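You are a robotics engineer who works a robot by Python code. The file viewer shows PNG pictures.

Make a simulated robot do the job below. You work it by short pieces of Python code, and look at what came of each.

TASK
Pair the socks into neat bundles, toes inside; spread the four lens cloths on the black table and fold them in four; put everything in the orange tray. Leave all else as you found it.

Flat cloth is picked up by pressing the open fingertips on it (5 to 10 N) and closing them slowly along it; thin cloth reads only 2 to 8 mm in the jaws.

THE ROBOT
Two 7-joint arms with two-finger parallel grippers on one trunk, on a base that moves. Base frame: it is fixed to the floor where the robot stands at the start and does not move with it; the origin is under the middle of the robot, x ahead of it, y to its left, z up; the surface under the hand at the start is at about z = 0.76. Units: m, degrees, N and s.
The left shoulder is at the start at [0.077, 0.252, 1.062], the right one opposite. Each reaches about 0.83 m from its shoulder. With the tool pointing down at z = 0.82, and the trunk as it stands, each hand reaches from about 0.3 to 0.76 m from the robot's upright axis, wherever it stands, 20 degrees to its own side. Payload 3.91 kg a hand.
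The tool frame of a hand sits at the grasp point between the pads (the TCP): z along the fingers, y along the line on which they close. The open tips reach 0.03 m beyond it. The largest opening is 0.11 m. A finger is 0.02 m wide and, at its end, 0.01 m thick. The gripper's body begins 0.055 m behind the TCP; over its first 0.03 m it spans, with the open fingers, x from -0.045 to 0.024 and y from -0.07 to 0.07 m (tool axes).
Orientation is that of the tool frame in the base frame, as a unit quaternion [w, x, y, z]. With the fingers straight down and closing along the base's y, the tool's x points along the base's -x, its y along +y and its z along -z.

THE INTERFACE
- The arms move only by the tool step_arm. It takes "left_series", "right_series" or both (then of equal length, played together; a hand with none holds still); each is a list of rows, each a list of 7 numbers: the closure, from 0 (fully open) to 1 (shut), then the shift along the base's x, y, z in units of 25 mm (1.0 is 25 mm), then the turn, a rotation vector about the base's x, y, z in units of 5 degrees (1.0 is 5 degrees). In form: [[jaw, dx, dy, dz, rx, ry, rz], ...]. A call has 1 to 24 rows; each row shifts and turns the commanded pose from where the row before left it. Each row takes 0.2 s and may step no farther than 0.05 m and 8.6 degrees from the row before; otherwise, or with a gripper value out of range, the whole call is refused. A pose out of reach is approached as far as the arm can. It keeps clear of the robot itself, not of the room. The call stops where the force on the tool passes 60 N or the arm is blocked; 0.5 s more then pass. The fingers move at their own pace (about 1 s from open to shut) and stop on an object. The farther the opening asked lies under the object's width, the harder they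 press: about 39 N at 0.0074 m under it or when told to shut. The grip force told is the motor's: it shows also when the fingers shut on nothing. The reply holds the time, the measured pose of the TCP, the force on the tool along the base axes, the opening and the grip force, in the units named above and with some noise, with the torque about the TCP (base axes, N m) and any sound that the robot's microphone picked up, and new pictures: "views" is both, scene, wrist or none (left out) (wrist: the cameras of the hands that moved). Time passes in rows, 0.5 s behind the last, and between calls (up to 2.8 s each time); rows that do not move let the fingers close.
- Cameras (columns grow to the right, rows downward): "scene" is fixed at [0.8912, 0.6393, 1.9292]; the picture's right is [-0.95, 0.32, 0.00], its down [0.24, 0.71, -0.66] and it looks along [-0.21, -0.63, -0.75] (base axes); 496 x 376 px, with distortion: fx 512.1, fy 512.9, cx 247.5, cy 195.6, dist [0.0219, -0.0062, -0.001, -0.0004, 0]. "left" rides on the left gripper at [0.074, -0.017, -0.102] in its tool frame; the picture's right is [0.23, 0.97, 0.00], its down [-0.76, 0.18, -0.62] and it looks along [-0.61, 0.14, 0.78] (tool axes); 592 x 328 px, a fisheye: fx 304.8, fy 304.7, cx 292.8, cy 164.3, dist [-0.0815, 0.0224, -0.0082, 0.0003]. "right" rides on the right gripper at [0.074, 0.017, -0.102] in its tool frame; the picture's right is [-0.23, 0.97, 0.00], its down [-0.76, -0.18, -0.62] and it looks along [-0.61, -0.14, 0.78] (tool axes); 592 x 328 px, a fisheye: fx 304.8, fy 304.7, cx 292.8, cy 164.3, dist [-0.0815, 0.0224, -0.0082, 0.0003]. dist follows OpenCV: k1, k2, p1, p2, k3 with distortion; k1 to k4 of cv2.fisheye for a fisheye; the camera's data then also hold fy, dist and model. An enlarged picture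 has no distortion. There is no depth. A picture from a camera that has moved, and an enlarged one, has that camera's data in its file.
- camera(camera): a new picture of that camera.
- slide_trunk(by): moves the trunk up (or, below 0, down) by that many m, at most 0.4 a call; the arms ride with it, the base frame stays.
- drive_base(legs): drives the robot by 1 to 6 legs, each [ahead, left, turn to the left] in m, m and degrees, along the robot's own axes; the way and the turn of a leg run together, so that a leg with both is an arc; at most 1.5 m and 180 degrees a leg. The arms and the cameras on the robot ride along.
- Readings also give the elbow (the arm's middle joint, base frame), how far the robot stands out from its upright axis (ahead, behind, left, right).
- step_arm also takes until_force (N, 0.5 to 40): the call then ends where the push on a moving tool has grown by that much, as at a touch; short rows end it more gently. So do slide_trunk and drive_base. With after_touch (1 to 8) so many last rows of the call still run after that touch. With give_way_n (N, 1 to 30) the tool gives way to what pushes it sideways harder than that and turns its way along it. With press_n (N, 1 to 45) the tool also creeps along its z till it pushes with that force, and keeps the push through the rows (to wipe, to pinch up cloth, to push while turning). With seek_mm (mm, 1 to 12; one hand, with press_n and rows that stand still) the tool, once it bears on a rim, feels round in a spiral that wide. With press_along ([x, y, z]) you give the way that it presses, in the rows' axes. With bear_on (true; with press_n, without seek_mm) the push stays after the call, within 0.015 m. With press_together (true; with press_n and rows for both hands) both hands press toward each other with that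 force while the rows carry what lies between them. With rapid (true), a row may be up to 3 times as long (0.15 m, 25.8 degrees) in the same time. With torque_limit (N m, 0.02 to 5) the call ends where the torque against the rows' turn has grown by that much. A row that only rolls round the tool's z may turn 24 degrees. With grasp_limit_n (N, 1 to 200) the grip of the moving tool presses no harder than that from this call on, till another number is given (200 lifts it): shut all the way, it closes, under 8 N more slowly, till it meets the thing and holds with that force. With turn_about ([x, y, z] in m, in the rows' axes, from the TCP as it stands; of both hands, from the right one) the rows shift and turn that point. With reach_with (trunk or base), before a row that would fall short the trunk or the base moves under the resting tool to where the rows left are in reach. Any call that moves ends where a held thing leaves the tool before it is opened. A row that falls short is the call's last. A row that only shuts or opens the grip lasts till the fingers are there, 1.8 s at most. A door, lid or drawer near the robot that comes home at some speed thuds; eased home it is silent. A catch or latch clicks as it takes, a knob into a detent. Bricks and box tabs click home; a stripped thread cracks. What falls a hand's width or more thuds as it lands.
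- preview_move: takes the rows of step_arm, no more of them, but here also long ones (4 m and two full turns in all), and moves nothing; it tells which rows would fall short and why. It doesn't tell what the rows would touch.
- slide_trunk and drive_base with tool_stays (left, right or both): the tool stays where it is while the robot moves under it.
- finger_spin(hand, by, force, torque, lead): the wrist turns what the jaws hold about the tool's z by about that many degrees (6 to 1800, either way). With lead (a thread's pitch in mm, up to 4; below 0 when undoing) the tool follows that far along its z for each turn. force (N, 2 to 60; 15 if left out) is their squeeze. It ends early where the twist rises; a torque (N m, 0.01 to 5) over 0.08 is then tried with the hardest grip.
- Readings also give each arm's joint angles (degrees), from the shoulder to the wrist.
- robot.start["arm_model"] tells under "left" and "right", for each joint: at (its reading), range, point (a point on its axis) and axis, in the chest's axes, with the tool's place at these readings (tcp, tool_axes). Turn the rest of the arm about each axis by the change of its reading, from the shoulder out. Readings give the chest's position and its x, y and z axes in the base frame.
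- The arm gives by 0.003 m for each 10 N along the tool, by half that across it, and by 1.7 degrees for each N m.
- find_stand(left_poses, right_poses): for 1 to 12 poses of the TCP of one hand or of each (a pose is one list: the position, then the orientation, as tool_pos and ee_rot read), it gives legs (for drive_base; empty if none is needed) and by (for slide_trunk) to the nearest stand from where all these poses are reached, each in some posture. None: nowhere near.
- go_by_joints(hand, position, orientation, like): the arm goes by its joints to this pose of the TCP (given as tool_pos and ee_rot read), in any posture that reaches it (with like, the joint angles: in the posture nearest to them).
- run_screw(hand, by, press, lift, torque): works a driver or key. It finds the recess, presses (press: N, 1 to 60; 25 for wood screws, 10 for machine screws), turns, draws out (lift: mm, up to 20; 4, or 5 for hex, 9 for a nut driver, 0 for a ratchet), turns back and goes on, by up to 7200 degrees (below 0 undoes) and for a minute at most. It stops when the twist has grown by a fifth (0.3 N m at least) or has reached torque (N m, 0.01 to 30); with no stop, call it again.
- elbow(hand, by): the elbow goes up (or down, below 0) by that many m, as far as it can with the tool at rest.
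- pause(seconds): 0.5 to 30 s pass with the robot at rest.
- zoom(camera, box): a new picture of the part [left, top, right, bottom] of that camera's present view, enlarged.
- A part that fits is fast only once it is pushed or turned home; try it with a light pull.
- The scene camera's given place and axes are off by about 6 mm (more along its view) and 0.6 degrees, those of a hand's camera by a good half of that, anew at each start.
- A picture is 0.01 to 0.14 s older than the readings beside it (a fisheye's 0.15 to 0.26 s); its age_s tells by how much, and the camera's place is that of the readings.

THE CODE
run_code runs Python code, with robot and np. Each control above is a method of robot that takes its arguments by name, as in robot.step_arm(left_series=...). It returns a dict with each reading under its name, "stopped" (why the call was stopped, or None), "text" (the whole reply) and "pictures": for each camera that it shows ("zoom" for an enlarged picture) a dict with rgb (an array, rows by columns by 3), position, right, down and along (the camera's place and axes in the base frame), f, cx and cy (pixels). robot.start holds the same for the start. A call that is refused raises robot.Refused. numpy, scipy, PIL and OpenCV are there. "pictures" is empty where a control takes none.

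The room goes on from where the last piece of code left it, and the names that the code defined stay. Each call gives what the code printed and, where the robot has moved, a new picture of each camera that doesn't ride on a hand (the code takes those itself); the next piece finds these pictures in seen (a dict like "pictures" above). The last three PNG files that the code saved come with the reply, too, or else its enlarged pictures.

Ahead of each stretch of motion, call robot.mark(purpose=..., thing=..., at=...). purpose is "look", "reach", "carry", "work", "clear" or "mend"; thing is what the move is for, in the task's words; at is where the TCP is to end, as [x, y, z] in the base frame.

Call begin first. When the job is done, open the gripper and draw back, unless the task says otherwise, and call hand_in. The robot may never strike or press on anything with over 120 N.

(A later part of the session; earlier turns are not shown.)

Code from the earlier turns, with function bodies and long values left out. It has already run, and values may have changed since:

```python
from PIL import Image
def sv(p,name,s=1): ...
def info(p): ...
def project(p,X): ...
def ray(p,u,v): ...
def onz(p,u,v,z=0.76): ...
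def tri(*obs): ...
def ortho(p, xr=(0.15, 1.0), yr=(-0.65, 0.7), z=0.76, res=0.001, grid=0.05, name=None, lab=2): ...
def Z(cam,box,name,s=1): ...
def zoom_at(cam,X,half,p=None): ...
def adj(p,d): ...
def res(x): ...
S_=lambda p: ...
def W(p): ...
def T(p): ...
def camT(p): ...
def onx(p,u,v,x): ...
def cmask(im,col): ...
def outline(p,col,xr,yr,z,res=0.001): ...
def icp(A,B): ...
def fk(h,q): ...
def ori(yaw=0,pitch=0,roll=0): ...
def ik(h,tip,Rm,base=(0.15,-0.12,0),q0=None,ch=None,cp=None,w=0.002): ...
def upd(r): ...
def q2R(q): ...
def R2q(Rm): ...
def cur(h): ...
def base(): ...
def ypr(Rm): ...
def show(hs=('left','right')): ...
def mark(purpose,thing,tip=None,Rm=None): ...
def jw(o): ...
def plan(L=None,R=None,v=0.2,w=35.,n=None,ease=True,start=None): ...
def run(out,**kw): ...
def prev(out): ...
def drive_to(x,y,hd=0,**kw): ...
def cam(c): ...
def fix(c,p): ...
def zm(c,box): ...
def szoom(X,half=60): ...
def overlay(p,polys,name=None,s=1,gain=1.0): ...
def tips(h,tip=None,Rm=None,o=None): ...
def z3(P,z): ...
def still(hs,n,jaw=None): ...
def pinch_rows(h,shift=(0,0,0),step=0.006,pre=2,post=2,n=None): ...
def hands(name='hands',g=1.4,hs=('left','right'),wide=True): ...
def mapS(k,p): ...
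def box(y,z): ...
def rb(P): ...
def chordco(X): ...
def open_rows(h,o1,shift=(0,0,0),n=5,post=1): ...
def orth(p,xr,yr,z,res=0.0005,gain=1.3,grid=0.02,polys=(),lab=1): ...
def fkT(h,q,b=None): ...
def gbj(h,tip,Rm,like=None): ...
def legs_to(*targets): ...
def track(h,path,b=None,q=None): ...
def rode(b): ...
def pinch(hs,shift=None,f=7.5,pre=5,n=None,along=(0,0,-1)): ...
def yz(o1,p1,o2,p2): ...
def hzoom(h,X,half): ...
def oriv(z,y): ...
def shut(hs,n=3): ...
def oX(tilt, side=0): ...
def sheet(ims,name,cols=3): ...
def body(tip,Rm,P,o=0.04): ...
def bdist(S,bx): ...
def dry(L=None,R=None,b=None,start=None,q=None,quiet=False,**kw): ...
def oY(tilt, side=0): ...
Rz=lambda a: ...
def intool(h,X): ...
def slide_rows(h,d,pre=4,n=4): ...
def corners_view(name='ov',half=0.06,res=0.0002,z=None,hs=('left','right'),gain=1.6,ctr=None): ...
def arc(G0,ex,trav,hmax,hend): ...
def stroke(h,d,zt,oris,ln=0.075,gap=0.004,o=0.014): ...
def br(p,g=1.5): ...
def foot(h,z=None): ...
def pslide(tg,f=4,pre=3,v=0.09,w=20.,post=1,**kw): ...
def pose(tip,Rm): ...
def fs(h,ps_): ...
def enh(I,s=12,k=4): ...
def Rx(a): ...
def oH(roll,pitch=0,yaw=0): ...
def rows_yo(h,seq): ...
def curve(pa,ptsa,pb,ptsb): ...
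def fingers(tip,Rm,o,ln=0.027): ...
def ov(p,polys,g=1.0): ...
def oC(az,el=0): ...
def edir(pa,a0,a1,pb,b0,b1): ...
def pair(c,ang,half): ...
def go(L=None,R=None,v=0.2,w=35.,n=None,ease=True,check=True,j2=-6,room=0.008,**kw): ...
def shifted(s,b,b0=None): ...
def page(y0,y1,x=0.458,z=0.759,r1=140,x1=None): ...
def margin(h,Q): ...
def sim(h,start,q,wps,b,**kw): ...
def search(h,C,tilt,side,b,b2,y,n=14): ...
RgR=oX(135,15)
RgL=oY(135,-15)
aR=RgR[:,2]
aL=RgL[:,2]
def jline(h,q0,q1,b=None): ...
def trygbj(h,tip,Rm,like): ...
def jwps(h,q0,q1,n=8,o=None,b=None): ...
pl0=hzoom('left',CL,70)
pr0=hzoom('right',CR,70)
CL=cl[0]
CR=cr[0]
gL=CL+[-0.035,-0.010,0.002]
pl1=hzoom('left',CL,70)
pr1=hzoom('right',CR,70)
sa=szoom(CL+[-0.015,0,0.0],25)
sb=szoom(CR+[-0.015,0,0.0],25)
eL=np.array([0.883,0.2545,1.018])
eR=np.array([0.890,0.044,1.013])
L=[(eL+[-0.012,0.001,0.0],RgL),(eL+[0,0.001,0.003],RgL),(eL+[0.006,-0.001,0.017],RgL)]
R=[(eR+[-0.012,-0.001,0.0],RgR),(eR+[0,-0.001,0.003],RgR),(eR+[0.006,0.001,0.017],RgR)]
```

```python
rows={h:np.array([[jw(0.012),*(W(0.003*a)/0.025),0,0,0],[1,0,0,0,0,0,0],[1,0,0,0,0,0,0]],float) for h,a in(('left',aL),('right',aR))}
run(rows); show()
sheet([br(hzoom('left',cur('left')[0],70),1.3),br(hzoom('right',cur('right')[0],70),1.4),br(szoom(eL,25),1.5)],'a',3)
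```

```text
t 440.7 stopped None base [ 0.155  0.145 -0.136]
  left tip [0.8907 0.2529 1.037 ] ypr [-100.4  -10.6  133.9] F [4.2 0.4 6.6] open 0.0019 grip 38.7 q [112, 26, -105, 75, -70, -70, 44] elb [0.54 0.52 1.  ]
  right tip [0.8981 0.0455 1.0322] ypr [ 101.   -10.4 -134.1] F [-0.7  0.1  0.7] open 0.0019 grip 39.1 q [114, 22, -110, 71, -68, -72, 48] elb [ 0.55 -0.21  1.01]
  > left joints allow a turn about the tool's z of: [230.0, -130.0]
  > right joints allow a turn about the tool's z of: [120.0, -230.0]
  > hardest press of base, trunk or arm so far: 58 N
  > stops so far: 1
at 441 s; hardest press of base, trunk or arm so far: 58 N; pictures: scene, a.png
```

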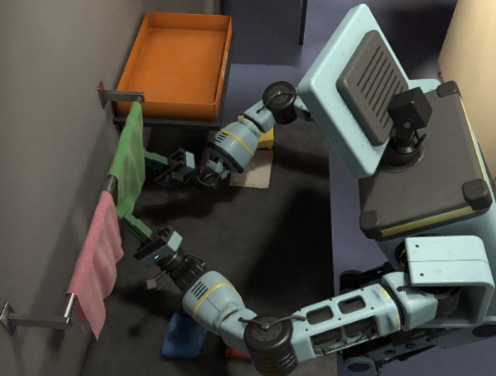

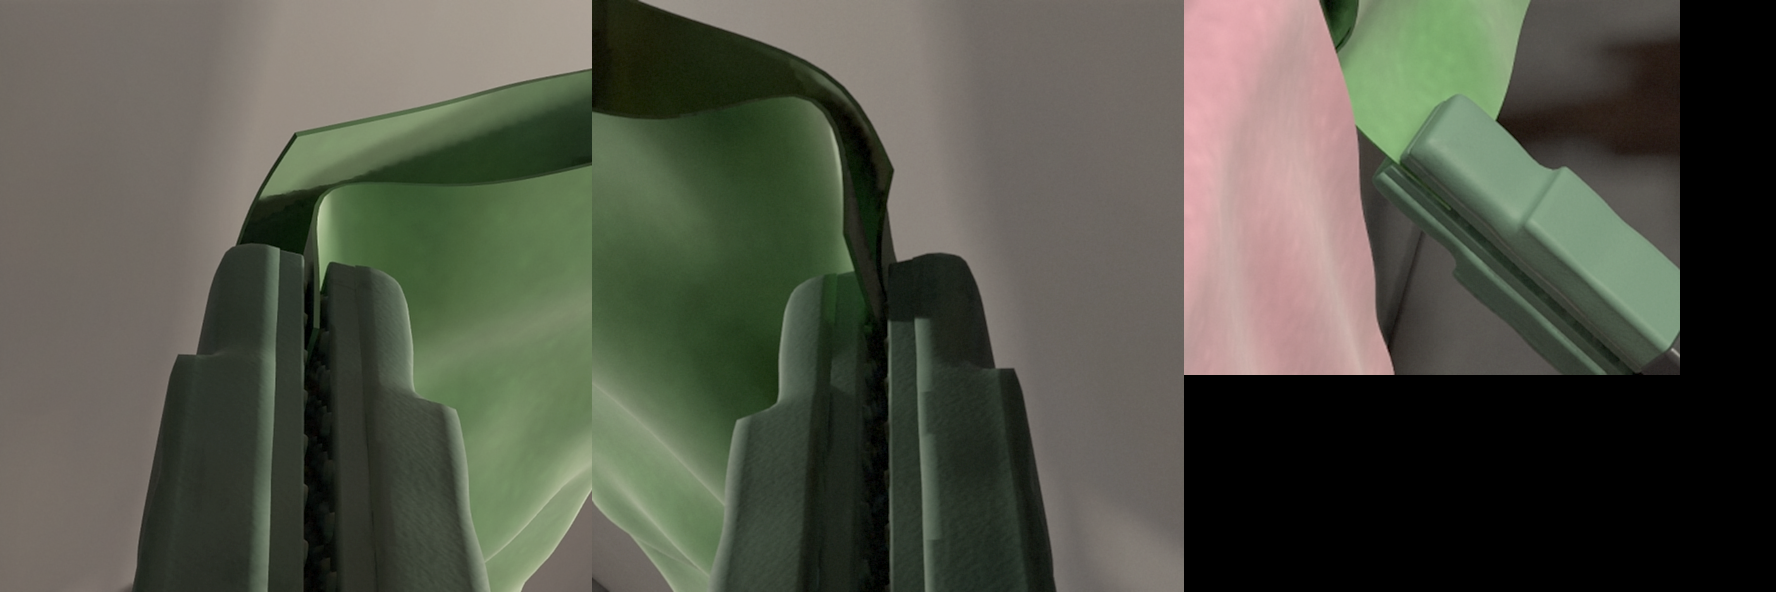

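```python
mark('carry','green lens cloth',(0.57,0.276,1.09),oY(65,-15))
drive_to(0.015,0.168,0); show()
pL=cur('left')[0]; pR=cur('right')[0]; yl=pL[1]+0.003; yr=yl-0.212; print(yl,yr)
L=[((0.68,yl,1.06),oY(110,-15)),((0.61,yl,1.095),oY(80,-15)),((0.575,yl,1.10),oY(62,-15))]; R=[((0.68,yr,1.056),oX(110,15)),((0.61,yr,1.091),oX(80,15)),((0.575,yr,1.096),oX(62,15))]
s=dry(L,R,v=0.14,w=35)
br(szoom((0.82,0.17,1.08),75),1.2).save('a.png')
```

```text
t 442.9 stopped None base [0.019 0.169 0.164]
  left tip [0.7544 0.2789 1.0362] ypr [-100.3  -10.5  134. ] F [4.1 0.4 6.5] open 0.0019 grip 39.0 q [112, 26, -105, 75, -71, -70, 44] elb [0.4  0.54 1.  ]
  right tip [0.7628 0.0717 1.0316] ypr [ 101.3  -10.4 -134.1] F [-0.3 -0.1  0.8] open 0.0016 grip 38.8 q [114, 22, -110, 71, -68, -72, 48] elb [ 0.41 -0.18  1.01]
  > hardest press of base, trunk or arm so far: 58 N
  > stops so far: 1
0.2818887174010694 0.06988871740106942
left n 13 err 0.0 min [112, 25, -105, 75, -71, -71, -6] max [147, 46, -90, 131, 55, -64, 45] elb [0.32 0.64 1.17] {}
right n 13 err 0.0001 min [114, 22, -110, 71, -68, -72, -3] max [149, 44, -93, 130, 54, -67, 48] elb [ 0.33 -0.29  1.18] {}
   hand-hand 0.172
at 444 s; hardest press of base, trunk or arm so far: 58 N; pictures: scene, a.png
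```

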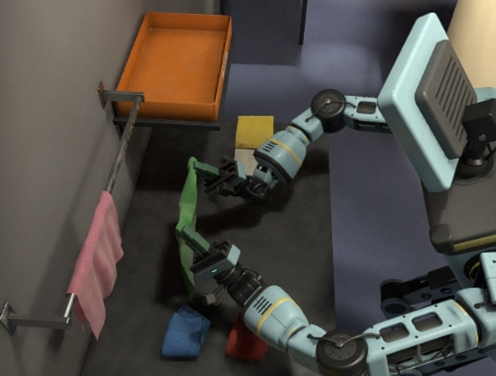

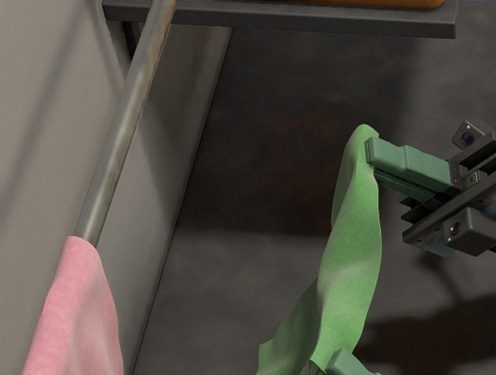

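```python
ps=szoom((0.77,0.19,0.88),65)
sheet([br(ps,1.3).resize((783,592),Image.LANCZOS),br(cam('left'),1.3),br(cam('right'),1.4)],'a',3)
```

```text
at 445 s; hardest press of base, trunk or arm so far: 58 N; pictures: a.png
```

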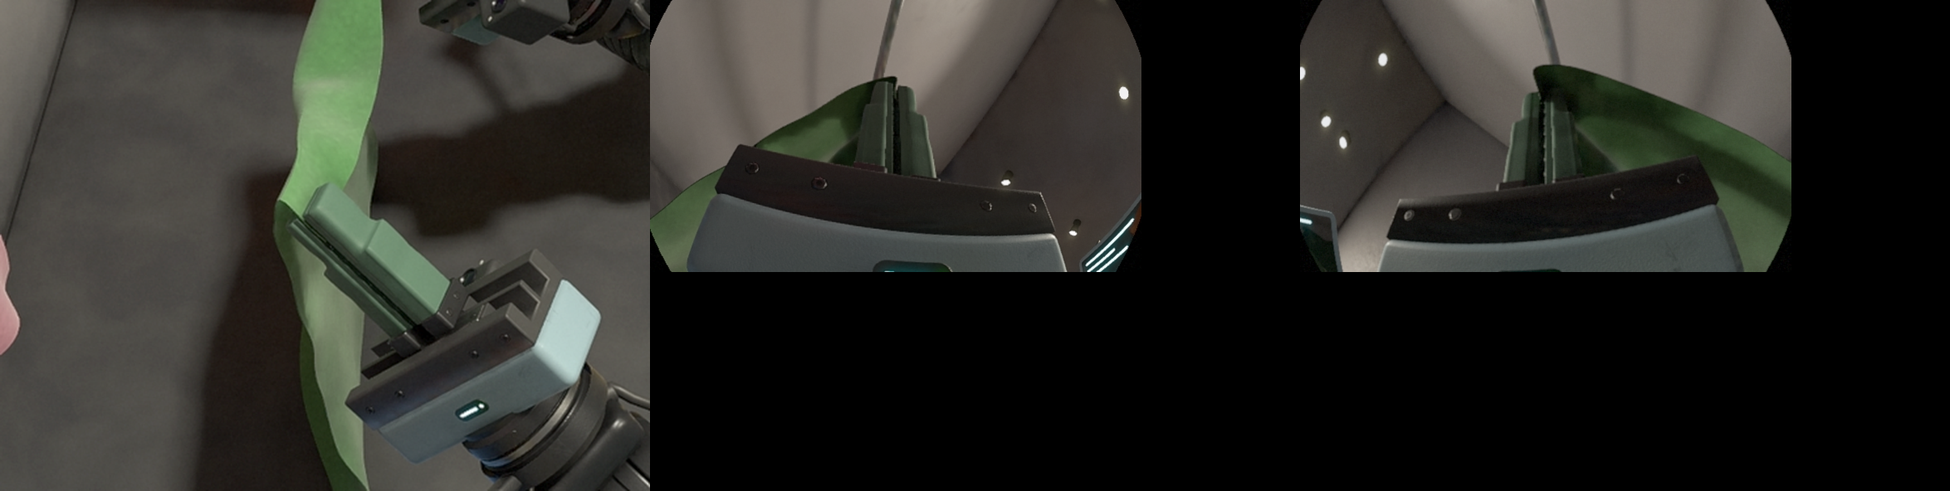

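```python
yl=0.274; yr=yl-0.212
Ws=[(0.755,1.062,105),(0.745,1.066,75),(0.70,1.035,58),(0.61,0.945,48),(0.51,0.842,38),(0.455,0.792,32),(0.435,0.775,30)]
L=[((x-0.004,yl,z+0.002),oY(t,-15)) for x,z,t in Ws]; R=[((x+0.002,yr,z-0.003),oX(t,15)) for x,z,t in Ws]
s=dry(L,R,v=0.15,w=40); print(s['q'])
mark('work','green lens cloth',L[-1][0],L[-1][1])
go(L,R,v=0.15,w=40); show()
ps=szoom((0.57,0.17,0.77),85)
sheet([br(ps,1.3),br(cam('left'),1.3),br(cam('right'),1.4)],'a',3)
```

```text
left n 25 err 0.0002 min [112, 25, -119, 75, -71, -70, -9] max [148, 42, -100, 142, 54, -47, 45] elb [0.37 0.62 1.07] {}
right n 25 err 0.0002 min [114, 22, -124, 71, -68, -72, -5] max [152, 40, -106, 141, 54, -44, 48] elb [ 0.37 -0.27  1.08] {'shelf': 0.023}
   hand-hand 0.172
{'left': array([ 126.2604,   40.4899, -118.809 ,  141.9825,   35.4552,  -66.8726,   22.4539]), 'right': array([ 130.3732,   39.0948, -124.0985,  141.0035,   34.2476,  -63.394 ,   25.7356])}
t 451.6 stopped None base [0.019 0.169 0.164]
  left tip [0.4307 0.2743 0.7778] ypr [-97.5  13.   31.2] F [ 2.1 -0.5  2.5] open 0.0019 grip 38.4 q [127, 40, -119, 142, 35, -67, 23] elb [0.37 0.62 1.07]
  right tip [0.4362 0.0626 0.772 ] ypr [ 97.9  13.2 -31.2] F [-0.2  1.9  0. ] open 0.0016 grip 38.8 q [128, 40, -122, 141, 34, -65, 24] elb [ 0.37 -0.28  1.07]
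  > left joints allow a turn about the tool's z of: [220.0, -250.0]
  > right joints allow a turn about the tool's z of: [250.0, -220.0]
  > hardest press of base, trunk or arm so far: 58 N
  > stops so far: 1
at 452 s; hardest press of base, trunk or arm so far: 58 N; pictures: scene, a.png
```

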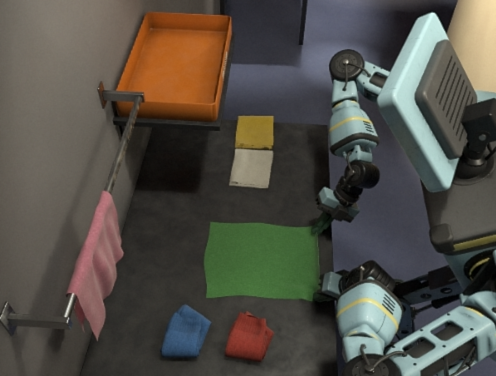

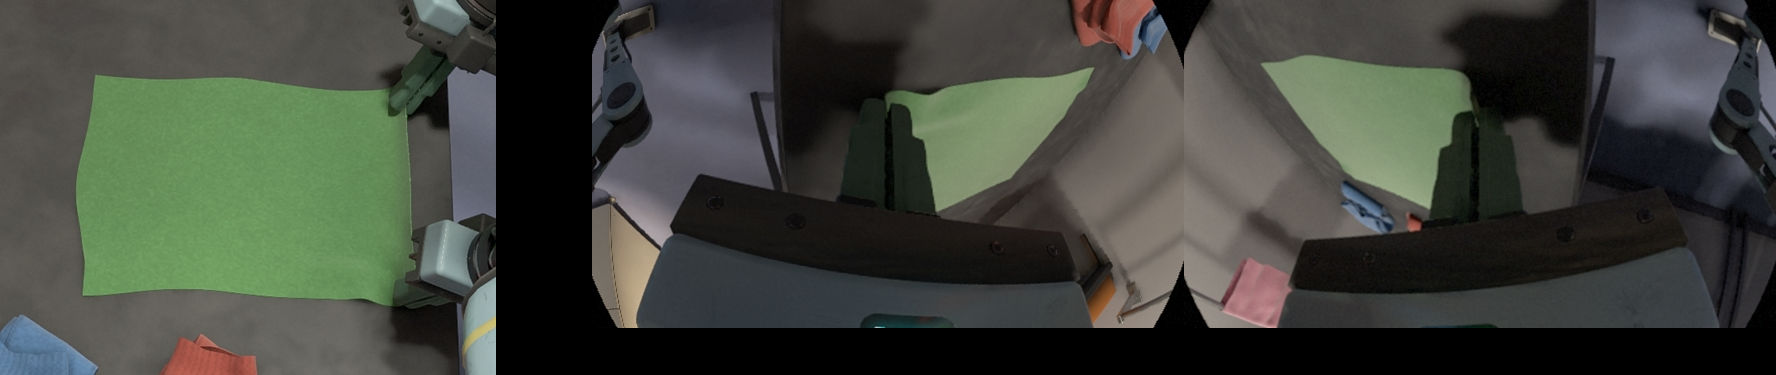

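```python
pL=cur('left')[0]; pR=cur('right')[0]
L=[(pL+[-0.001,0,0.002],oY(29,-15),0.014),(pL+[-0.013,0.002,0.010],oY(26,-14),0.014),(pL+[-0.018,0.003,0.032],oY(20,-12),0.014)]
R=[(pR+[-0.001,0,0.002],oX(29,15),0.014),(pR+[-0.013,-0.002,0.010],oX(26,14),0.014),(pR+[-0.018,-0.003,0.032],oX(20,12),0.014)]
s=dry(L,R,v=0.05)
L2=[((0.49,0.265,0.825),oY(8,-5),0.03),((0.572,0.256,0.81),oY(0),0.048)]; R2=[((0.49,0.07,0.82),oX(8,5),0.03),((0.572,0.078,0.805),oX(0),0.048)]
s=dry(L2,R2,v=0.16,**s)
mark('clear','green lens cloth',L2[-1][0],oY(0))
go(L,R,v=0.05,ease=False); go(L2,R2,v=0.16); show()
ps=szoom((0.57,0.17,0.77),85); pl=cam('left'); pr=cam('right')
sheet([orth(p_,(0.38,0.78),(0.0,0.34),z_,res=0.000625,polys=foot('left')+foot('right'),gain=g_) for p_,z_,g_ in((ps,0.761,1.2),(pl,0.765,1.2),(pr,0.760,1.4))],'a',3)
```

```text
left n 7 err 0.0002 min [127, 40, -119, 142, 35, -67, 17] max [135, 40, -115, 143, 59, -65, 23] elb [0.36 0.61 1.11] {}
right n 7 err 0.0002 min [128, 40, -122, 141, 34, -65, 18] max [137, 40, -118, 142, 58, -63, 24] elb [ 0.37 -0.27  1.12] {}
   hand-hand 0.172
left n 8 err 0.0002 min [133, 20, -115, 87, 59, -73, -26] max [139, 40, -111, 142, 101, -64, 17] elb [0.41 0.51 1.11] {}
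right n 8 err 0.0002 min [134, 20, -118, 88, 58, -71, -27] max [141, 40, -114, 141, 103, -61, 18] elb [ 0.41 -0.17  1.12] {}
   hand-hand 0.058
t 455.8 stopped None base [0.019 0.169 0.164]
  left tip [0.571  0.2559 0.8103] ypr [-90.3  -0.1  -0.5] F [ 0.2 -0.   0.1] open 0.0478 grip 0.0 q [132, 20, -109, 87, 101, -75, -26] elb [0.41 0.51 1.1 ]
  right tip [0.5708 0.0781 0.8045] ypr [90.1  0.5  0.1] F [-0.2 -0.4 -0.3] open 0.0478 grip 0.0 q [134, 21, -113, 88, 102, -72, -27] elb [ 0.41 -0.17  1.11]
  > left joints allow a turn about the tool's z of: [140.0, -210.0]
  > right joints allow a turn about the tool's z of: [210.0, -140.0]
  > hardest press of base, trunk or arm so far: 58 N
  > stops so far: 1
at 456 s; hardest press of base, trunk or arm so far: 58 N; pictures: scene, a.png
```

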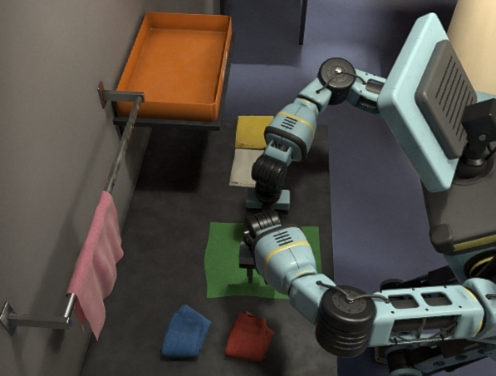

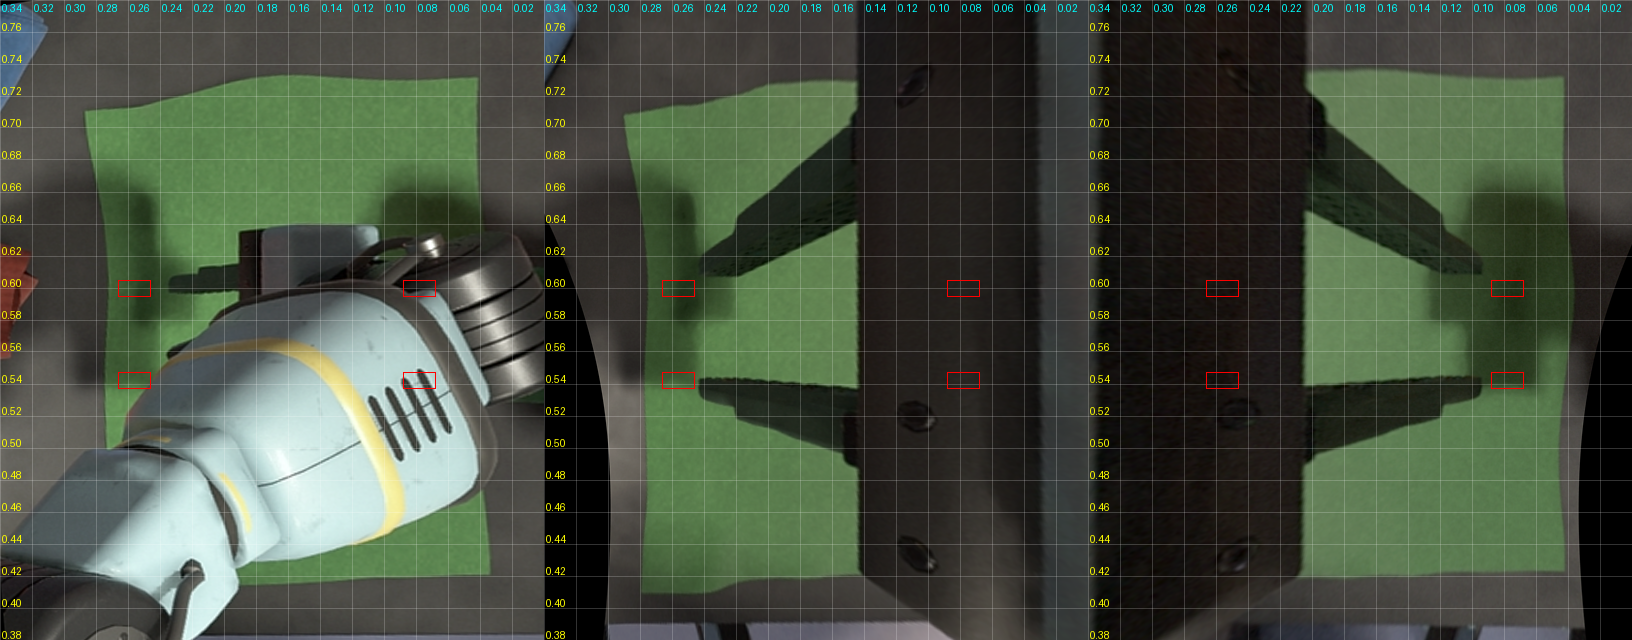

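```python
s0=dry([((0.5645,0.247,0.766),Rz(4)@oY(0)),((0.56,0.22,0.92),oY(8))],[((0.5785,0.075,0.761),Rz(4)@oX(0)),((0.56,0.048,0.916),oX(8))])
yr=-0.403; yl=yr+0.173
for b in [(-0.09,-0.22,0),(-0.07,-0.20,0),(-0.11,-0.22,0)]:
    print(b); sh=np.array([b[0]-base()[0],b[1]-base()[1],0])
    s=dry([(np.array([0.365,yl,0.925])-sh,oY(12))],[(np.array([0.365,yr,0.921])-sh,oX(12))],**s0)
    s=shifted(s,b)
    s=dry([((0.36,yl,0.885),oY(12)),((0.45,yl,0.81),oY(15)),((0.535,yl,0.773),oY(15)),((0.555,yl,0.771),oY(15))],[((0.36,yr,0.881),oX(12)),((0.45,yr,0.806),oX(15)),((0.535,yr,0.769),oX(15)),((0.555,yr,0.767),oX(15))],b=b,**s)
    s=dry([((0.53,yl+0.04,0.83),None),((0.46,-0.05,0.88),None),((0.42,0.08,0.90),oY(20))],[((0.53,yr-0.01,0.82),oX(20)),((0.40,-0.45,0.82),oX(55)),((0.362,-0.434,0.759),oX(90))],b=b,**s)
    s=dry(R=[((0.46,-0.434,0.759),oX(90))],b=b,**s)
    s=dry(R=page(-0.434,-0.225),b=b,**s); print(s['q']['right'].round())
```

```text
left n 8 err 0.0002 min [128, 18, -112, 87, 95, -79, -27] max [143, 20, -104, 94, 102, -70, -16] elb [0.4  0.5  1.17] {}
right n 8 err 0.0002 min [130, 19, -115, 85, 97, -76, -31] max [147, 29, -110, 100, 103, -67, -23] elb [ 0.38 -0.22  1.18] {}
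   hand-hand 0.049
(-0.09, -0.22, 0)
left n 5 err 0.0 min [143, 12, -104, 93, 100, -79, -18] max [148, 18, -102, 107, 102, -77, 2] elb [0.4  0.46 1.2 ] {}
right n 5 err 0.0 min [147, 29, -112, 100, 97, -76, -23] max [154, 45, -110, 126, 103, -75, -13] elb [ 0.32 -0.3   1.19] {}
   hand-hand 0.052
left n 9 err 0.0001 min [126, 0, -114, 62, 87, -77, -26] max [148, 12, -102, 109, 100, -64, 6] elb [0.32 0.01 1.07] {}
right n 9 err 0.0 min [130, 28, -120, 82, 81, -75, -34] max [154, 45, -112, 128, 97, -59, -9] elb [ 0.29 -0.6   1.09] {}
   hand-hand 0.053
left n 14 err 0.0002 min [126, 0, -118, 62, 84, -72, -31] max [152, 62, -111, 122, 91, -65, -19] elb [0.15 0.31 1.14] {}
right n 14 err 0.008 min [102, 28, -141, 82, -46, -112, -34] max [141, 53, -118, 144, 88, -58, 35] elb [ 0.24 -0.66  0.95] {}
   hand-hand 0.053
right n 5 err 0.0 min [102, 37, -141, 115, -46, -112, 35] max [108, 38, -136, 126, -37, -97, 41] elb [ 0.25 -0.66  0.97] {'table': 0.003}
   hand-hand 0.394
right n 22 err 0.0002 min [108, -14, -147, 103, -37, -111, -79] max [131, 37, -136, 125, 13, -97, 41] elb [ 0.31 -0.38  1.05] {'table': -0.007}
   hand-hand 0.213
[ 124.  -14. -147.  103.   13. -108.  -79.]
(-0.07, -0.2, 0)
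left n 6 err 0.0 min [143, 8, -104, 93, 101, -79, -18] max [148, 18, -102, 107, 102, -77, 6] elb [0.4  0.44 1.2 ] {}
right n 6 err 0.0 min [147, 29, -113, 100, 97, -77, -23] max [156, 50, -110, 130, 103, -75, -13] elb [ 0.3  -0.32  1.18] {}
   hand-hand 0.052
left n 9 err 0.0001 min [127, -1, -114, 65, 87, -77, -21] max [148, 8, -102, 110, 101, -64, 10] elb [0.34 0.02 1.08] {}
right n 9 err 0.0 min [132, 33, -120, 89, 79, -76, -31] max [156, 50, -113, 133, 97, -58, -9] elb [ 0.3  -0.61  1.1 ] {}
   hand-hand 0.053
left n 14 err 0.0002 min [127, -1, -119, 65, 84, -72, -25] max [154, 61, -112, 127, 91, -65, -14] elb [0.17 0.33 1.15] {}
right n 14 err 0.028 min [99, 33, -141, 89, -52, -110, -31] max [141, 59, -119, 143, 85, -58, 33] elb [ 0.23 -0.67  0.94] {}
   hand-hand 0.053
right n 5 err 0.0 min [99, 42, -141, 118, -52, -110, 33] max [106, 44, -135, 129, -42, -96, 39] elb [ 0.25 -0.66  0.97] {'table': 0.003}
   hand-hand 0.394
right n 22 err 0.0002 min [106, -7, -146, 108, -42, -115, -85] max [128, 42, -135, 129, 5, -96, 39] elb [ 0.33 -0.4   1.03] {'table': -0.007}
   hand-hand 0.213
[ 120.   -7. -143.  108.    5. -114.  -85.]
(-0.11, -0.22, 0)
left n 5 err 0.0002 min [143, 11, -104, 93, 100, -79, -18] max [147, 18, -103, 103, 102, -77, -1] elb [0.4  0.46 1.19] {}
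right n 5 err 0.0002 min [147, 29, -112, 100, 97, -76, -23] max [153, 44, -110, 122, 103, -75, -16] elb [ 0.33 -0.29  1.19] {}
   hand-hand 0.052
left n 9 err 0.0001 min [124, -2, -113, 54, 88, -77, -32] max [147, 12, -103, 105, 100, -65, 2] elb [ 0.3  -0.01  1.06] {}
right n 9 err 0.0 min [129, 26, -119, 76, 83, -75, -38] max [153, 44, -112, 124, 97, -59, -12] elb [ 0.28 -0.59  1.09] {}
   hand-hand 0.053
left n 14 err 0.0001 min [124, -2, -116, 54, 85, -71, -33] max [151, 60, -111, 118, 92, -65, -22] elb [0.14 0.31 1.14] {}
right n 14 err 0.0002 min [103, 26, -139, 76, -44, -108, -38] max [141, 53, -117, 141, 90, -56, 36] elb [ 0.22 -0.66  0.95] {}
   hand-hand 0.053
right n 5 err 0.0 min [103, 37, -139, 112, -44, -108, 36] max [108, 39, -134, 124, -36, -93, 41] elb [ 0.23 -0.65  0.97] {'table': 0.003}
   hand-hand 0.394
right n 22 err 0.0002 min [108, -13, -147, 100, -36, -107, -80] max [132, 37, -134, 122, 12, -93, 41] elb [ 0.29 -0.38  1.05] {'table': -0.007}
   hand-hand 0.213
[ 125.  -13. -147.  100.   12. -105.  -80.]
at 456 s; hardest press of base, trunk or arm so far: 58 N; pictures: none, as the robot has not moved
```

```python
mark('work','green lens cloth',(0.5645,0.247,0.766),Rz(4)@oY(0))
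go([((0.5645,0.247,0.768),Rz(4)@oY(0))],[((0.5785,0.075,0.763),Rz(4)@oX(0))],v=0.1)
pinch(['left','right'],f=8,pre=4); show()
ps=szoom((0.57,0.17,0.77),85); pl=cam('left'); pr=cam('right')
sheet([orth(p_,(0.38,0.78),(0.0,0.34),z_,res=0.000625,polys=foot('left')+foot('right'),gain=g_) for p_,z_,g_ in((ps,0.761,1.2),(pl,0.765,1.2),(pr,0.760,1.4))],'a',3)
```

```text
t 466.0 stopped None base [0.019 0.169 0.164]
  left tip [0.5646 0.2461 0.7658] ypr [-85.6   0.4   0.6] F [ 0.1 -0.1  9.9] open 0.0019 grip 20.6 q [128, 19, -112, 87, 97, -70, -19] elb [0.42 0.5  1.08]
  right tip [0.5792 0.0757 0.762 ] ypr [93.6 -0.2 -0.1] F [-0.4  0.1  6.6] open 0.0019 grip 16.9 q [129, 19, -113, 84, 98, -70, -31] elb [ 0.42 -0.17  1.08]
  > left joints allow a turn about the tool's z of: [150.0, -190.0]
  > right joints allow a turn about the tool's z of: [210.0, -140.0]
  > hardest press of base, trunk or arm so far: 58 N
  > stops so far: 1
at 466 s; hardest press of base, trunk or arm so far: 58 N; pictures: scene, a.png
```

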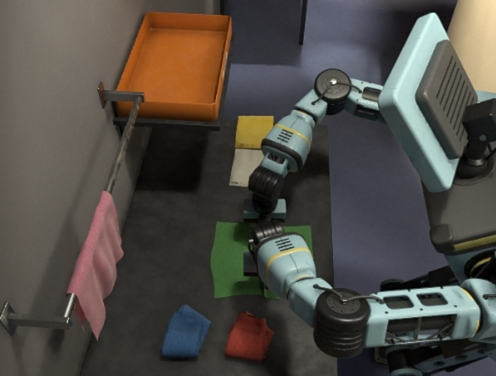

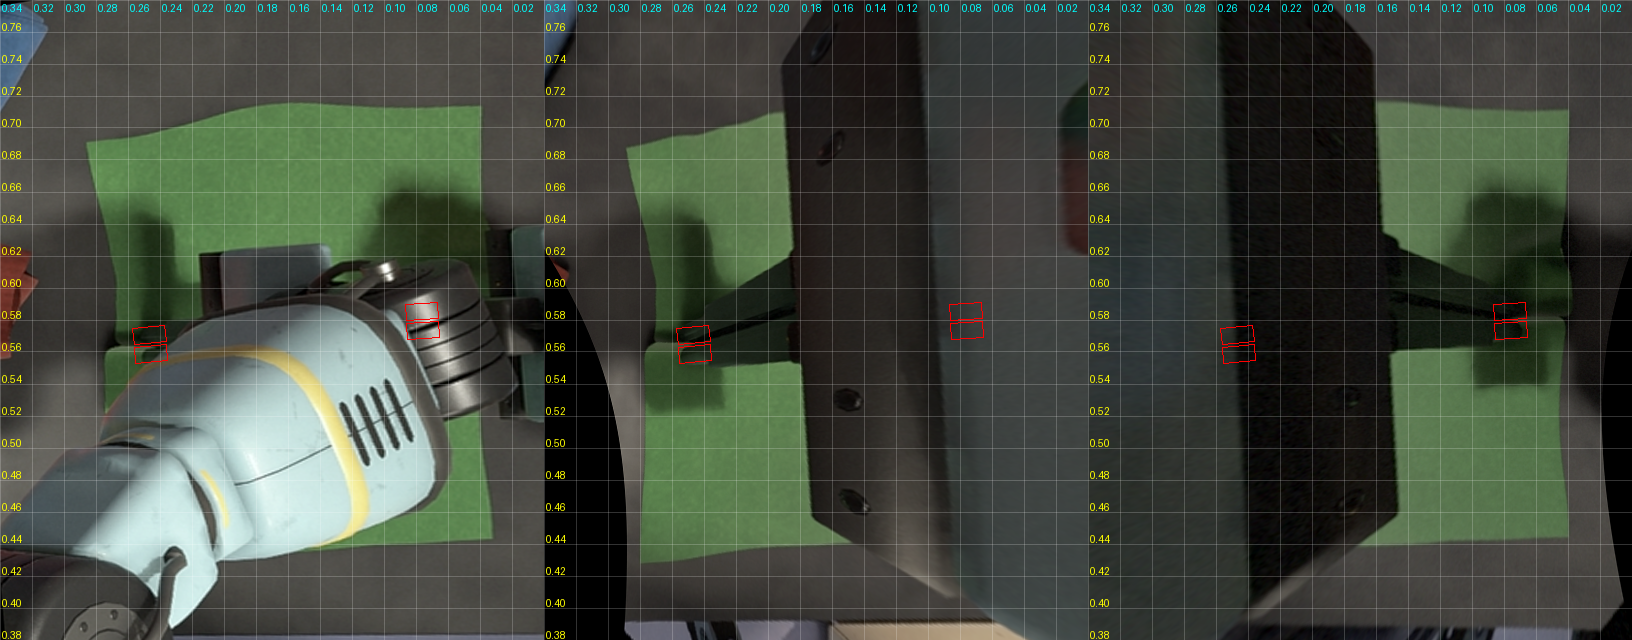

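```python
b=(-0.11,-0.215,0); sh=np.array([b[0]-base()[0],b[1]-base()[1],0])
yr=-0.400; yl=yr+0.173
eL=np.array([0.36,yl,0.925])-sh; eR=np.array([0.36,yr,0.921])-sh
L=[((0.565,0.246,0.83),None),((0.55,0.225,0.91),oY(6)),(eL,oY(12))]; R=[((0.577,0.0745,0.826),None),((0.553,0.052,0.906),oX(6)),(eR,oX(12))]
s=dry(L,R,v=0.15)
mark('work','green lens cloth',(0.36,yl,0.925),oY(12))
go(L,R,v=0.15); drive_to(*b); show()
ps=szoom((0.40,-0.31,0.84),60)
sheet([br(ps,1.2),br(cam('left'),1.3),br(cam('right'),1.5)],'a',3)
```

```text
left n 11 err 0.0001 min [128, 11, -112, 87, 96, -79, -20] max [147, 20, -103, 103, 103, -70, 0] elb [0.4  0.46 1.19] {}
right n 11 err 0.0001 min [129, 19, -114, 85, 96, -78, -31] max [152, 45, -109, 123, 103, -70, -15] elb [ 0.32 -0.3   1.18] {}
   hand-hand 0.052
t 473.9 stopped None base [-0.11  -0.214 -0.136]
  left tip [ 0.3596 -0.2299  0.9198] ypr [-90.1  -0.4  11.8] F [0.8 0.1 0.9] open 0.0019 grip 20.5 q [146, 11, -103, 103, 100, -78, 0] elb [0.27 0.07 1.19]
  right tip [ 0.3587 -0.403   0.917 ] ypr [ 90.   -0.4 -11.9] F [-0.2 -0.1 -0.1] open 0.0019 grip 16.0 q [151, 45, -110, 123, 96, -77, -15] elb [ 0.19 -0.68  1.17]
  > hardest press of base, trunk or arm so far: 58 N
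  > stops so far: 1
at 475 s; hardest press of base, trunk or arm so far: 58 N; pictures: scene, a.png
```

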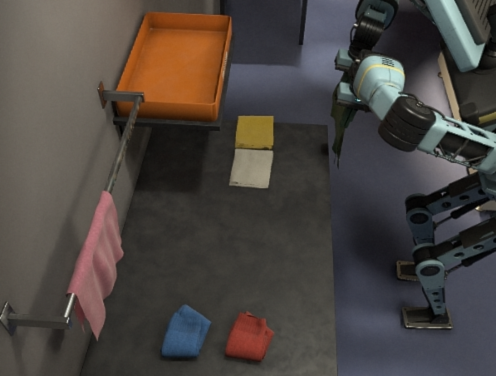

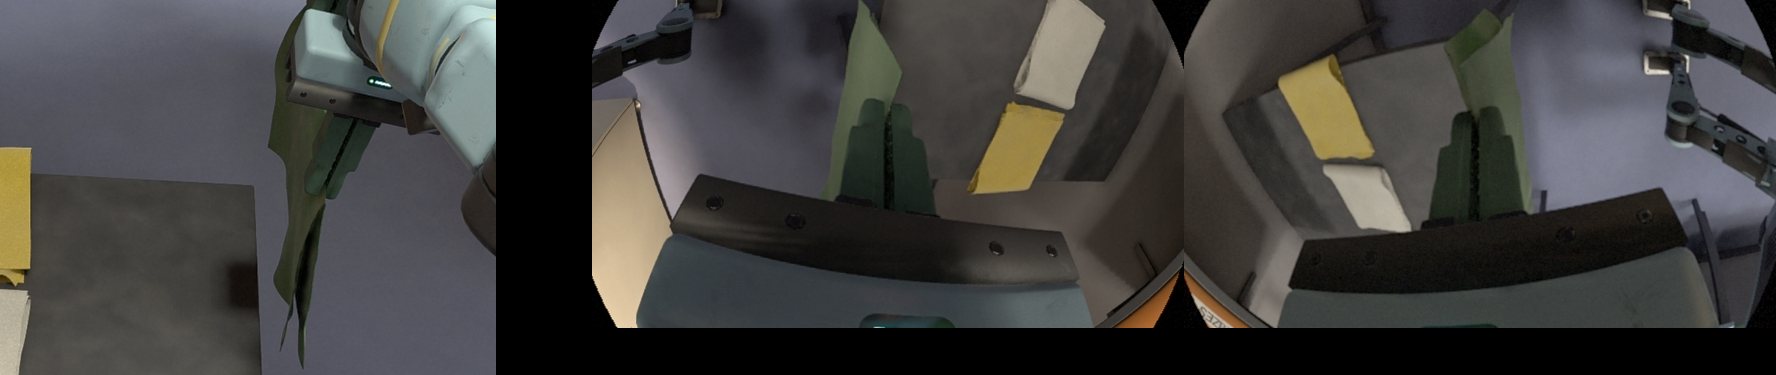

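```python
yr=-0.401; yl=yr+0.173
L=[((0.352,yl,0.88),oY(10)),((0.38,yl,0.845),oY(10)),((0.45,yl,0.803),oY(10)),((0.526,yl,0.773),oY(10))]
R=[((0.352,yr,0.876),oX(10)),((0.38,yr,0.841),oX(8)),((0.45,yr,0.799),oX(5)),((0.528,yr,0.769),oX(2))]
s=dry(L,R,v=0.11)
mark('work','green lens cloth',L[-1][0],L[-1][1])
go(L,R,v=0.11); show()
ps=szoom((0.47,-0.31,0.77),55); pl=cam('left'); pr=cam('right')
sheet([orth(p_,(0.36,0.60),(-0.47,-0.17),z_,res=0.0005,polys=foot('left')+foot('right'),gain=g_) for p_,z_,g_ in((ps,0.761,1.2),(pl,0.765,1.3),(pr,0.759,1.6))]+[br(ps,1.2),br(pl,1.3),br(zm('right',[200,0,560,170]),1.8)],'a',3)
```

```text
left n 14 err 0.0001 min [125, -1, -111, 58, 92, -78, -31] max [146, 11, -103, 105, 100, -69, 2] elb [0.3  0.   1.07] {}
right n 14 err 0.0001 min [127, 24, -115, 69, 90, -77, -48] max [151, 45, -110, 124, 100, -69, -13] elb [ 0.28 -0.58  1.08] {}
   hand-hand 0.05
t 478.1 stopped None base [-0.11  -0.214 -0.136]
  left tip [ 0.5244 -0.2287  0.7732] ypr [-90.1   0.1  10. ] F [0.5 0.2 1.2] open 0.0019 grip 20.8 q [125, 0, -110, 59, 94, -69, -30] elb [0.3  0.   1.06]
  right tip [ 0.5278 -0.4016  0.7688] ypr [90.   0.  -2.1] F [ 0.  -0.3  0.2] open 0.0022 grip 16.3 q [126, 24, -111, 68, 99, -72, -47] elb [ 0.28 -0.58  1.07]
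  > left joints allow a turn about the tool's z of: [140.0, -200.0]
  > right joints allow a turn about the tool's z of: [230.0, -120.0]
  > hardest press of base, trunk or arm so far: 58 N
  > stops so far: 1
at 478 s; hardest press of base, trunk or arm so far: 58 N; pictures: scene, a.png
```

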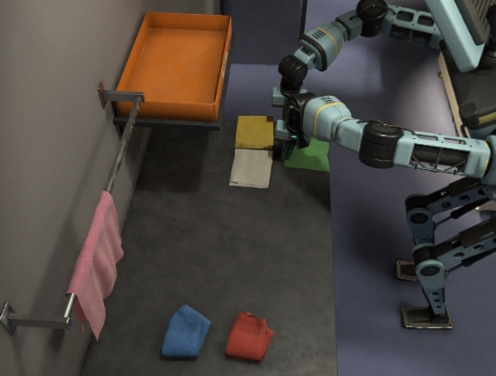

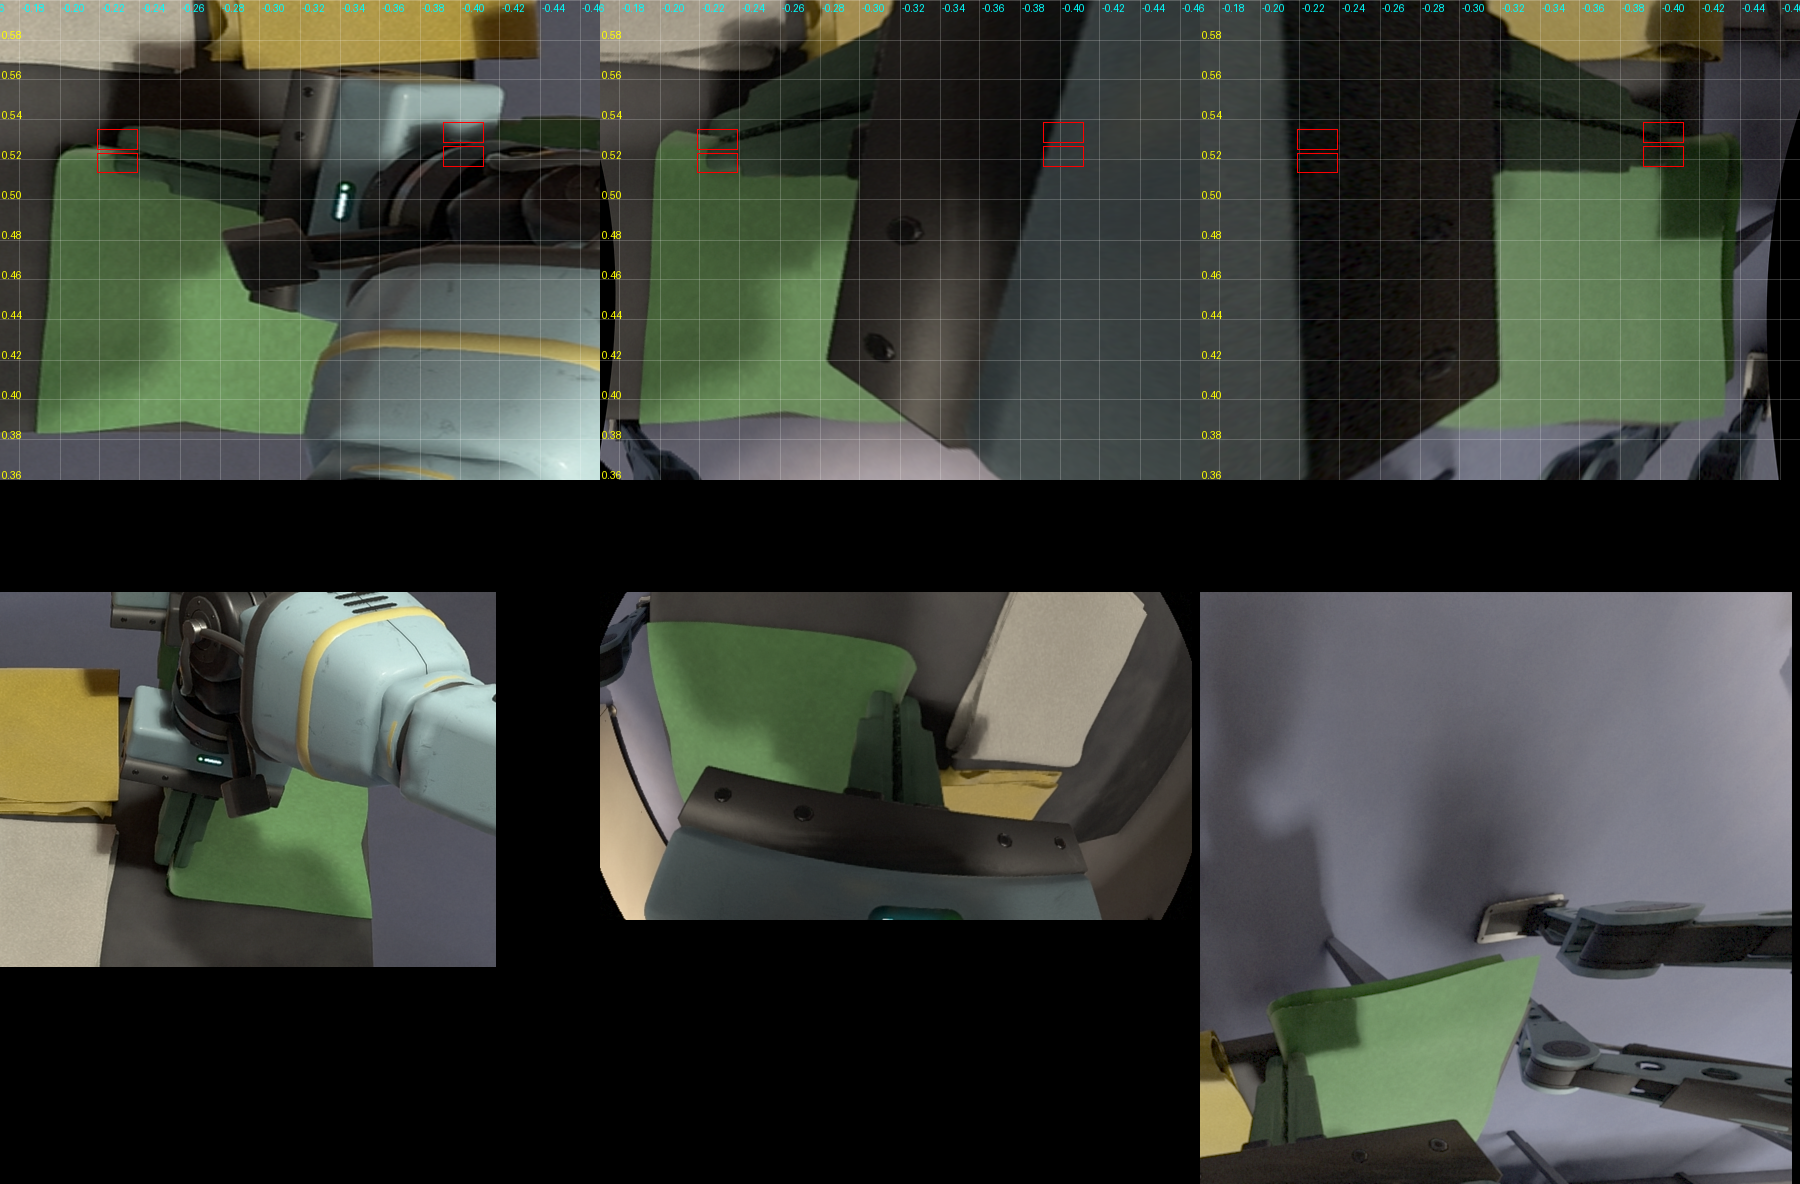

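```python
pL=cur('left')[0]; pR=cur('right')[0]
mark('clear','green lens cloth',(0.362,-0.434,0.759),oX(90))
go([(pL+[0.003,0,-0.001],None,0.012),(pL+[0.010,0,-0.002],oY(8),0.012),(pL+[0.021,0,-0.002],oY(7),0.012),(pL+[0.021,0.003,0.022],oY(8),0.012)],
   [(pR+[0.003,0,-0.001],None,0.012),(pR+[0.009,0,-0.002],oX(0),0.012),(pR+[0.018,0,-0.002],oX(0),0.012),(pR+[0.018,-0.001,0.022],oX(2),0.012)],v=0.045,ease=False)
L=[((0.52,-0.17,0.84),oY(14)),((0.46,-0.04,0.88),oY(20)),((0.43,0.07,0.90),oY(25))]
R=[((0.52,-0.42,0.825),oX(18),0.02),((0.405,-0.455,0.82),oX(55),0.04),((0.362,-0.434,0.759),oX(90),0.052)]
s=dry(L,R,v=0.2,w=50); go(L,R,v=0.2,w=50); show()
ps=szoom((0.46,-0.31,0.77),50); z=hzoom('right',(0.44,-0.42,0.75),70)
sheet([orth(ps,(0.36,0.60),(-0.47,-0.15),0.761,res=0.0004),br(z,1.8)],'a',2)
s=dry(R=[((0.46,-0.434,0.759),oX(90))]); s=dry(R=page(-0.434,-0.225),**s)
```

```text
left n 13 err 0.0001 min [124, -4, -115, 47, 78, -74, -39] max [149, 59, -107, 120, 97, -69, -19] elb [0.15 0.31 1.14] {}
right n 13 err 0.0002 min [101, 22, -136, 63, -47, -105, -51] max [140, 56, -111, 141, 102, -58, 34] elb [ 0.2  -0.67  0.95] {}
   hand-hand 0.058
t 483.5 stopped None base [-0.11  -0.214 -0.136]
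  left tip [0.4294 0.0699 0.8998] ypr [-90.1   0.3  25.1] F [1.3 0.3 2.3] open 0.0119 grip 0.0 q [151, 59, -117, 120, 79, -68, -28] elb [0.14 0.31 1.14]
  right tip [ 0.3623 -0.4333  0.7588] ypr [ 90.    0.  -90.1] F [-0.6 -0.1  0.4] open 0.0521 grip 0.0 q [87, 49, -118, 124, -54, -95, 25] elb [ 0.15 -0.7   0.91]
  > left joints allow a turn about the tool's z of: [140.0, -200.0]
  > right joints allow a turn about the tool's z of: [160.0, -210.0]
  > hardest press of base, trunk or arm so far: 58 N
  > stops so far: 1
right n 5 err 0.0 min [87, 45, -119, 112, -54, -95, 25] max [93, 49, -114, 124, -45, -83, 30] elb [ 0.18 -0.69  0.93] {'table': 0.003}
   hand-hand 0.394
right n 22 err 0.0002 min [93, 1, -133, 101, -45, -106, -98] max [116, 46, -114, 122, -7, -83, 30] elb [ 0.29 -0.45  1.  ] {'table': -0.007}
   hand-hand 0.201
at 484 s; hardest press of base, trunk or arm so far: 58 N; pictures: scene, a.png
```

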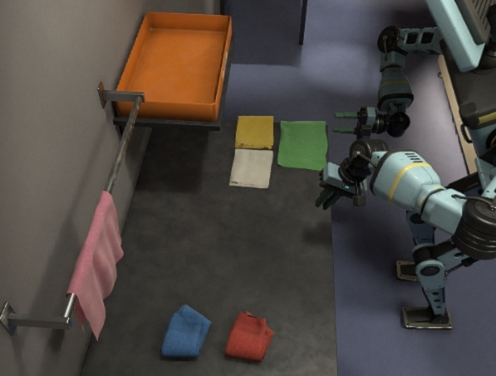

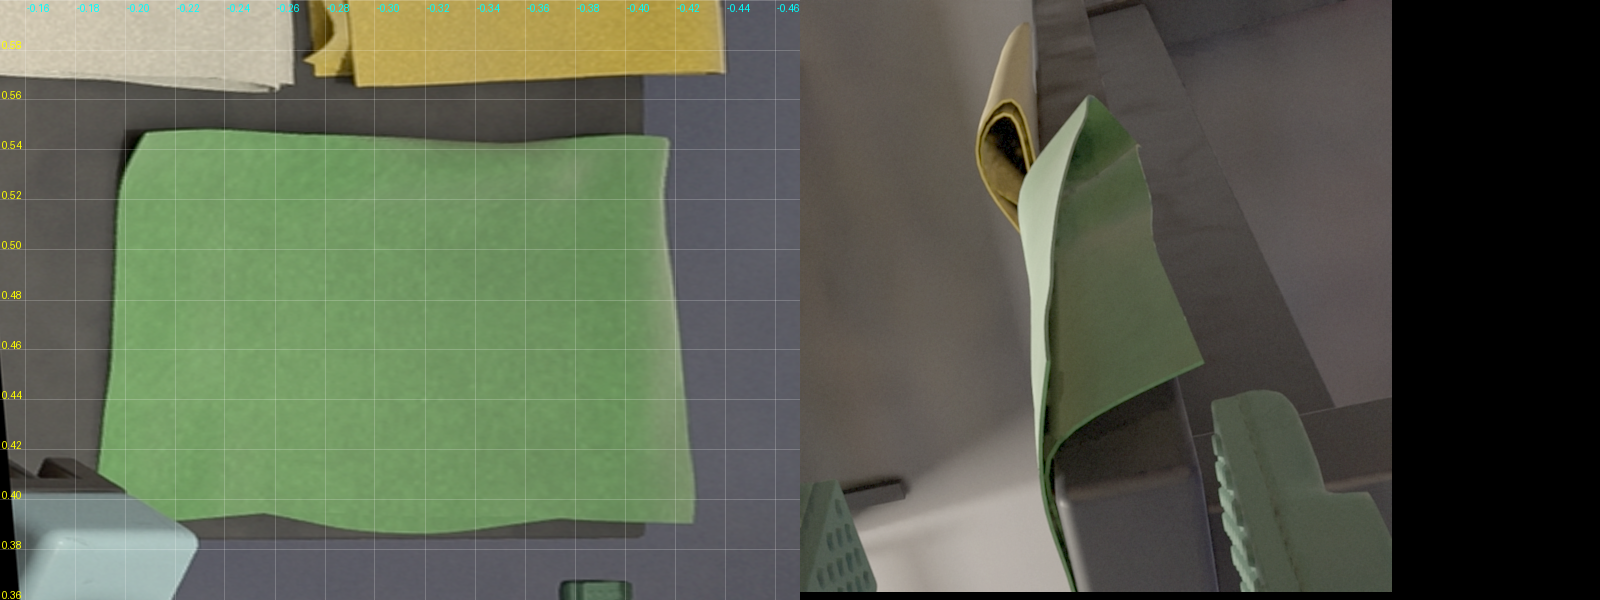

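```python
show()
```

```text
t 483.5 stopped None base [-0.11  -0.214 -0.136]
  left tip [0.4294 0.0699 0.8998] ypr [-90.1   0.3  25.1] F [1.3 0.3 2.3] open 0.0119 grip 0.0 q [151, 59, -117, 120, 79, -68, -28] elb [0.14 0.31 1.14]
  right tip [ 0.3623 -0.4333  0.7588] ypr [ 90.    0.  -90.1] F [-0.6 -0.1  0.4] open 0.0521 grip 0.0 q [87, 49, -118, 124, -54, -95, 25] elb [ 0.15 -0.7   0.91]
  > left joints allow a turn about the tool's z of: [140.0, -200.0]
  > right joints allow a turn about the tool's z of: [160.0, -210.0]
  > hardest press of base, trunk or arm so far: 58 N
  > stops so far: 1
at 484 s; hardest press of base, trunk or arm so far: 58 N; pictures: none, as the robot has not moved
```

```python
br(z,1.5).save('a.png')
```

```text
(p, xr, yr, z, res=0.0005, gain=1.3, grid=0.02, polys=(), lab=1)
at 484 s; hardest press of base, trunk or arm so far: 58 N; pictures: a.png
```

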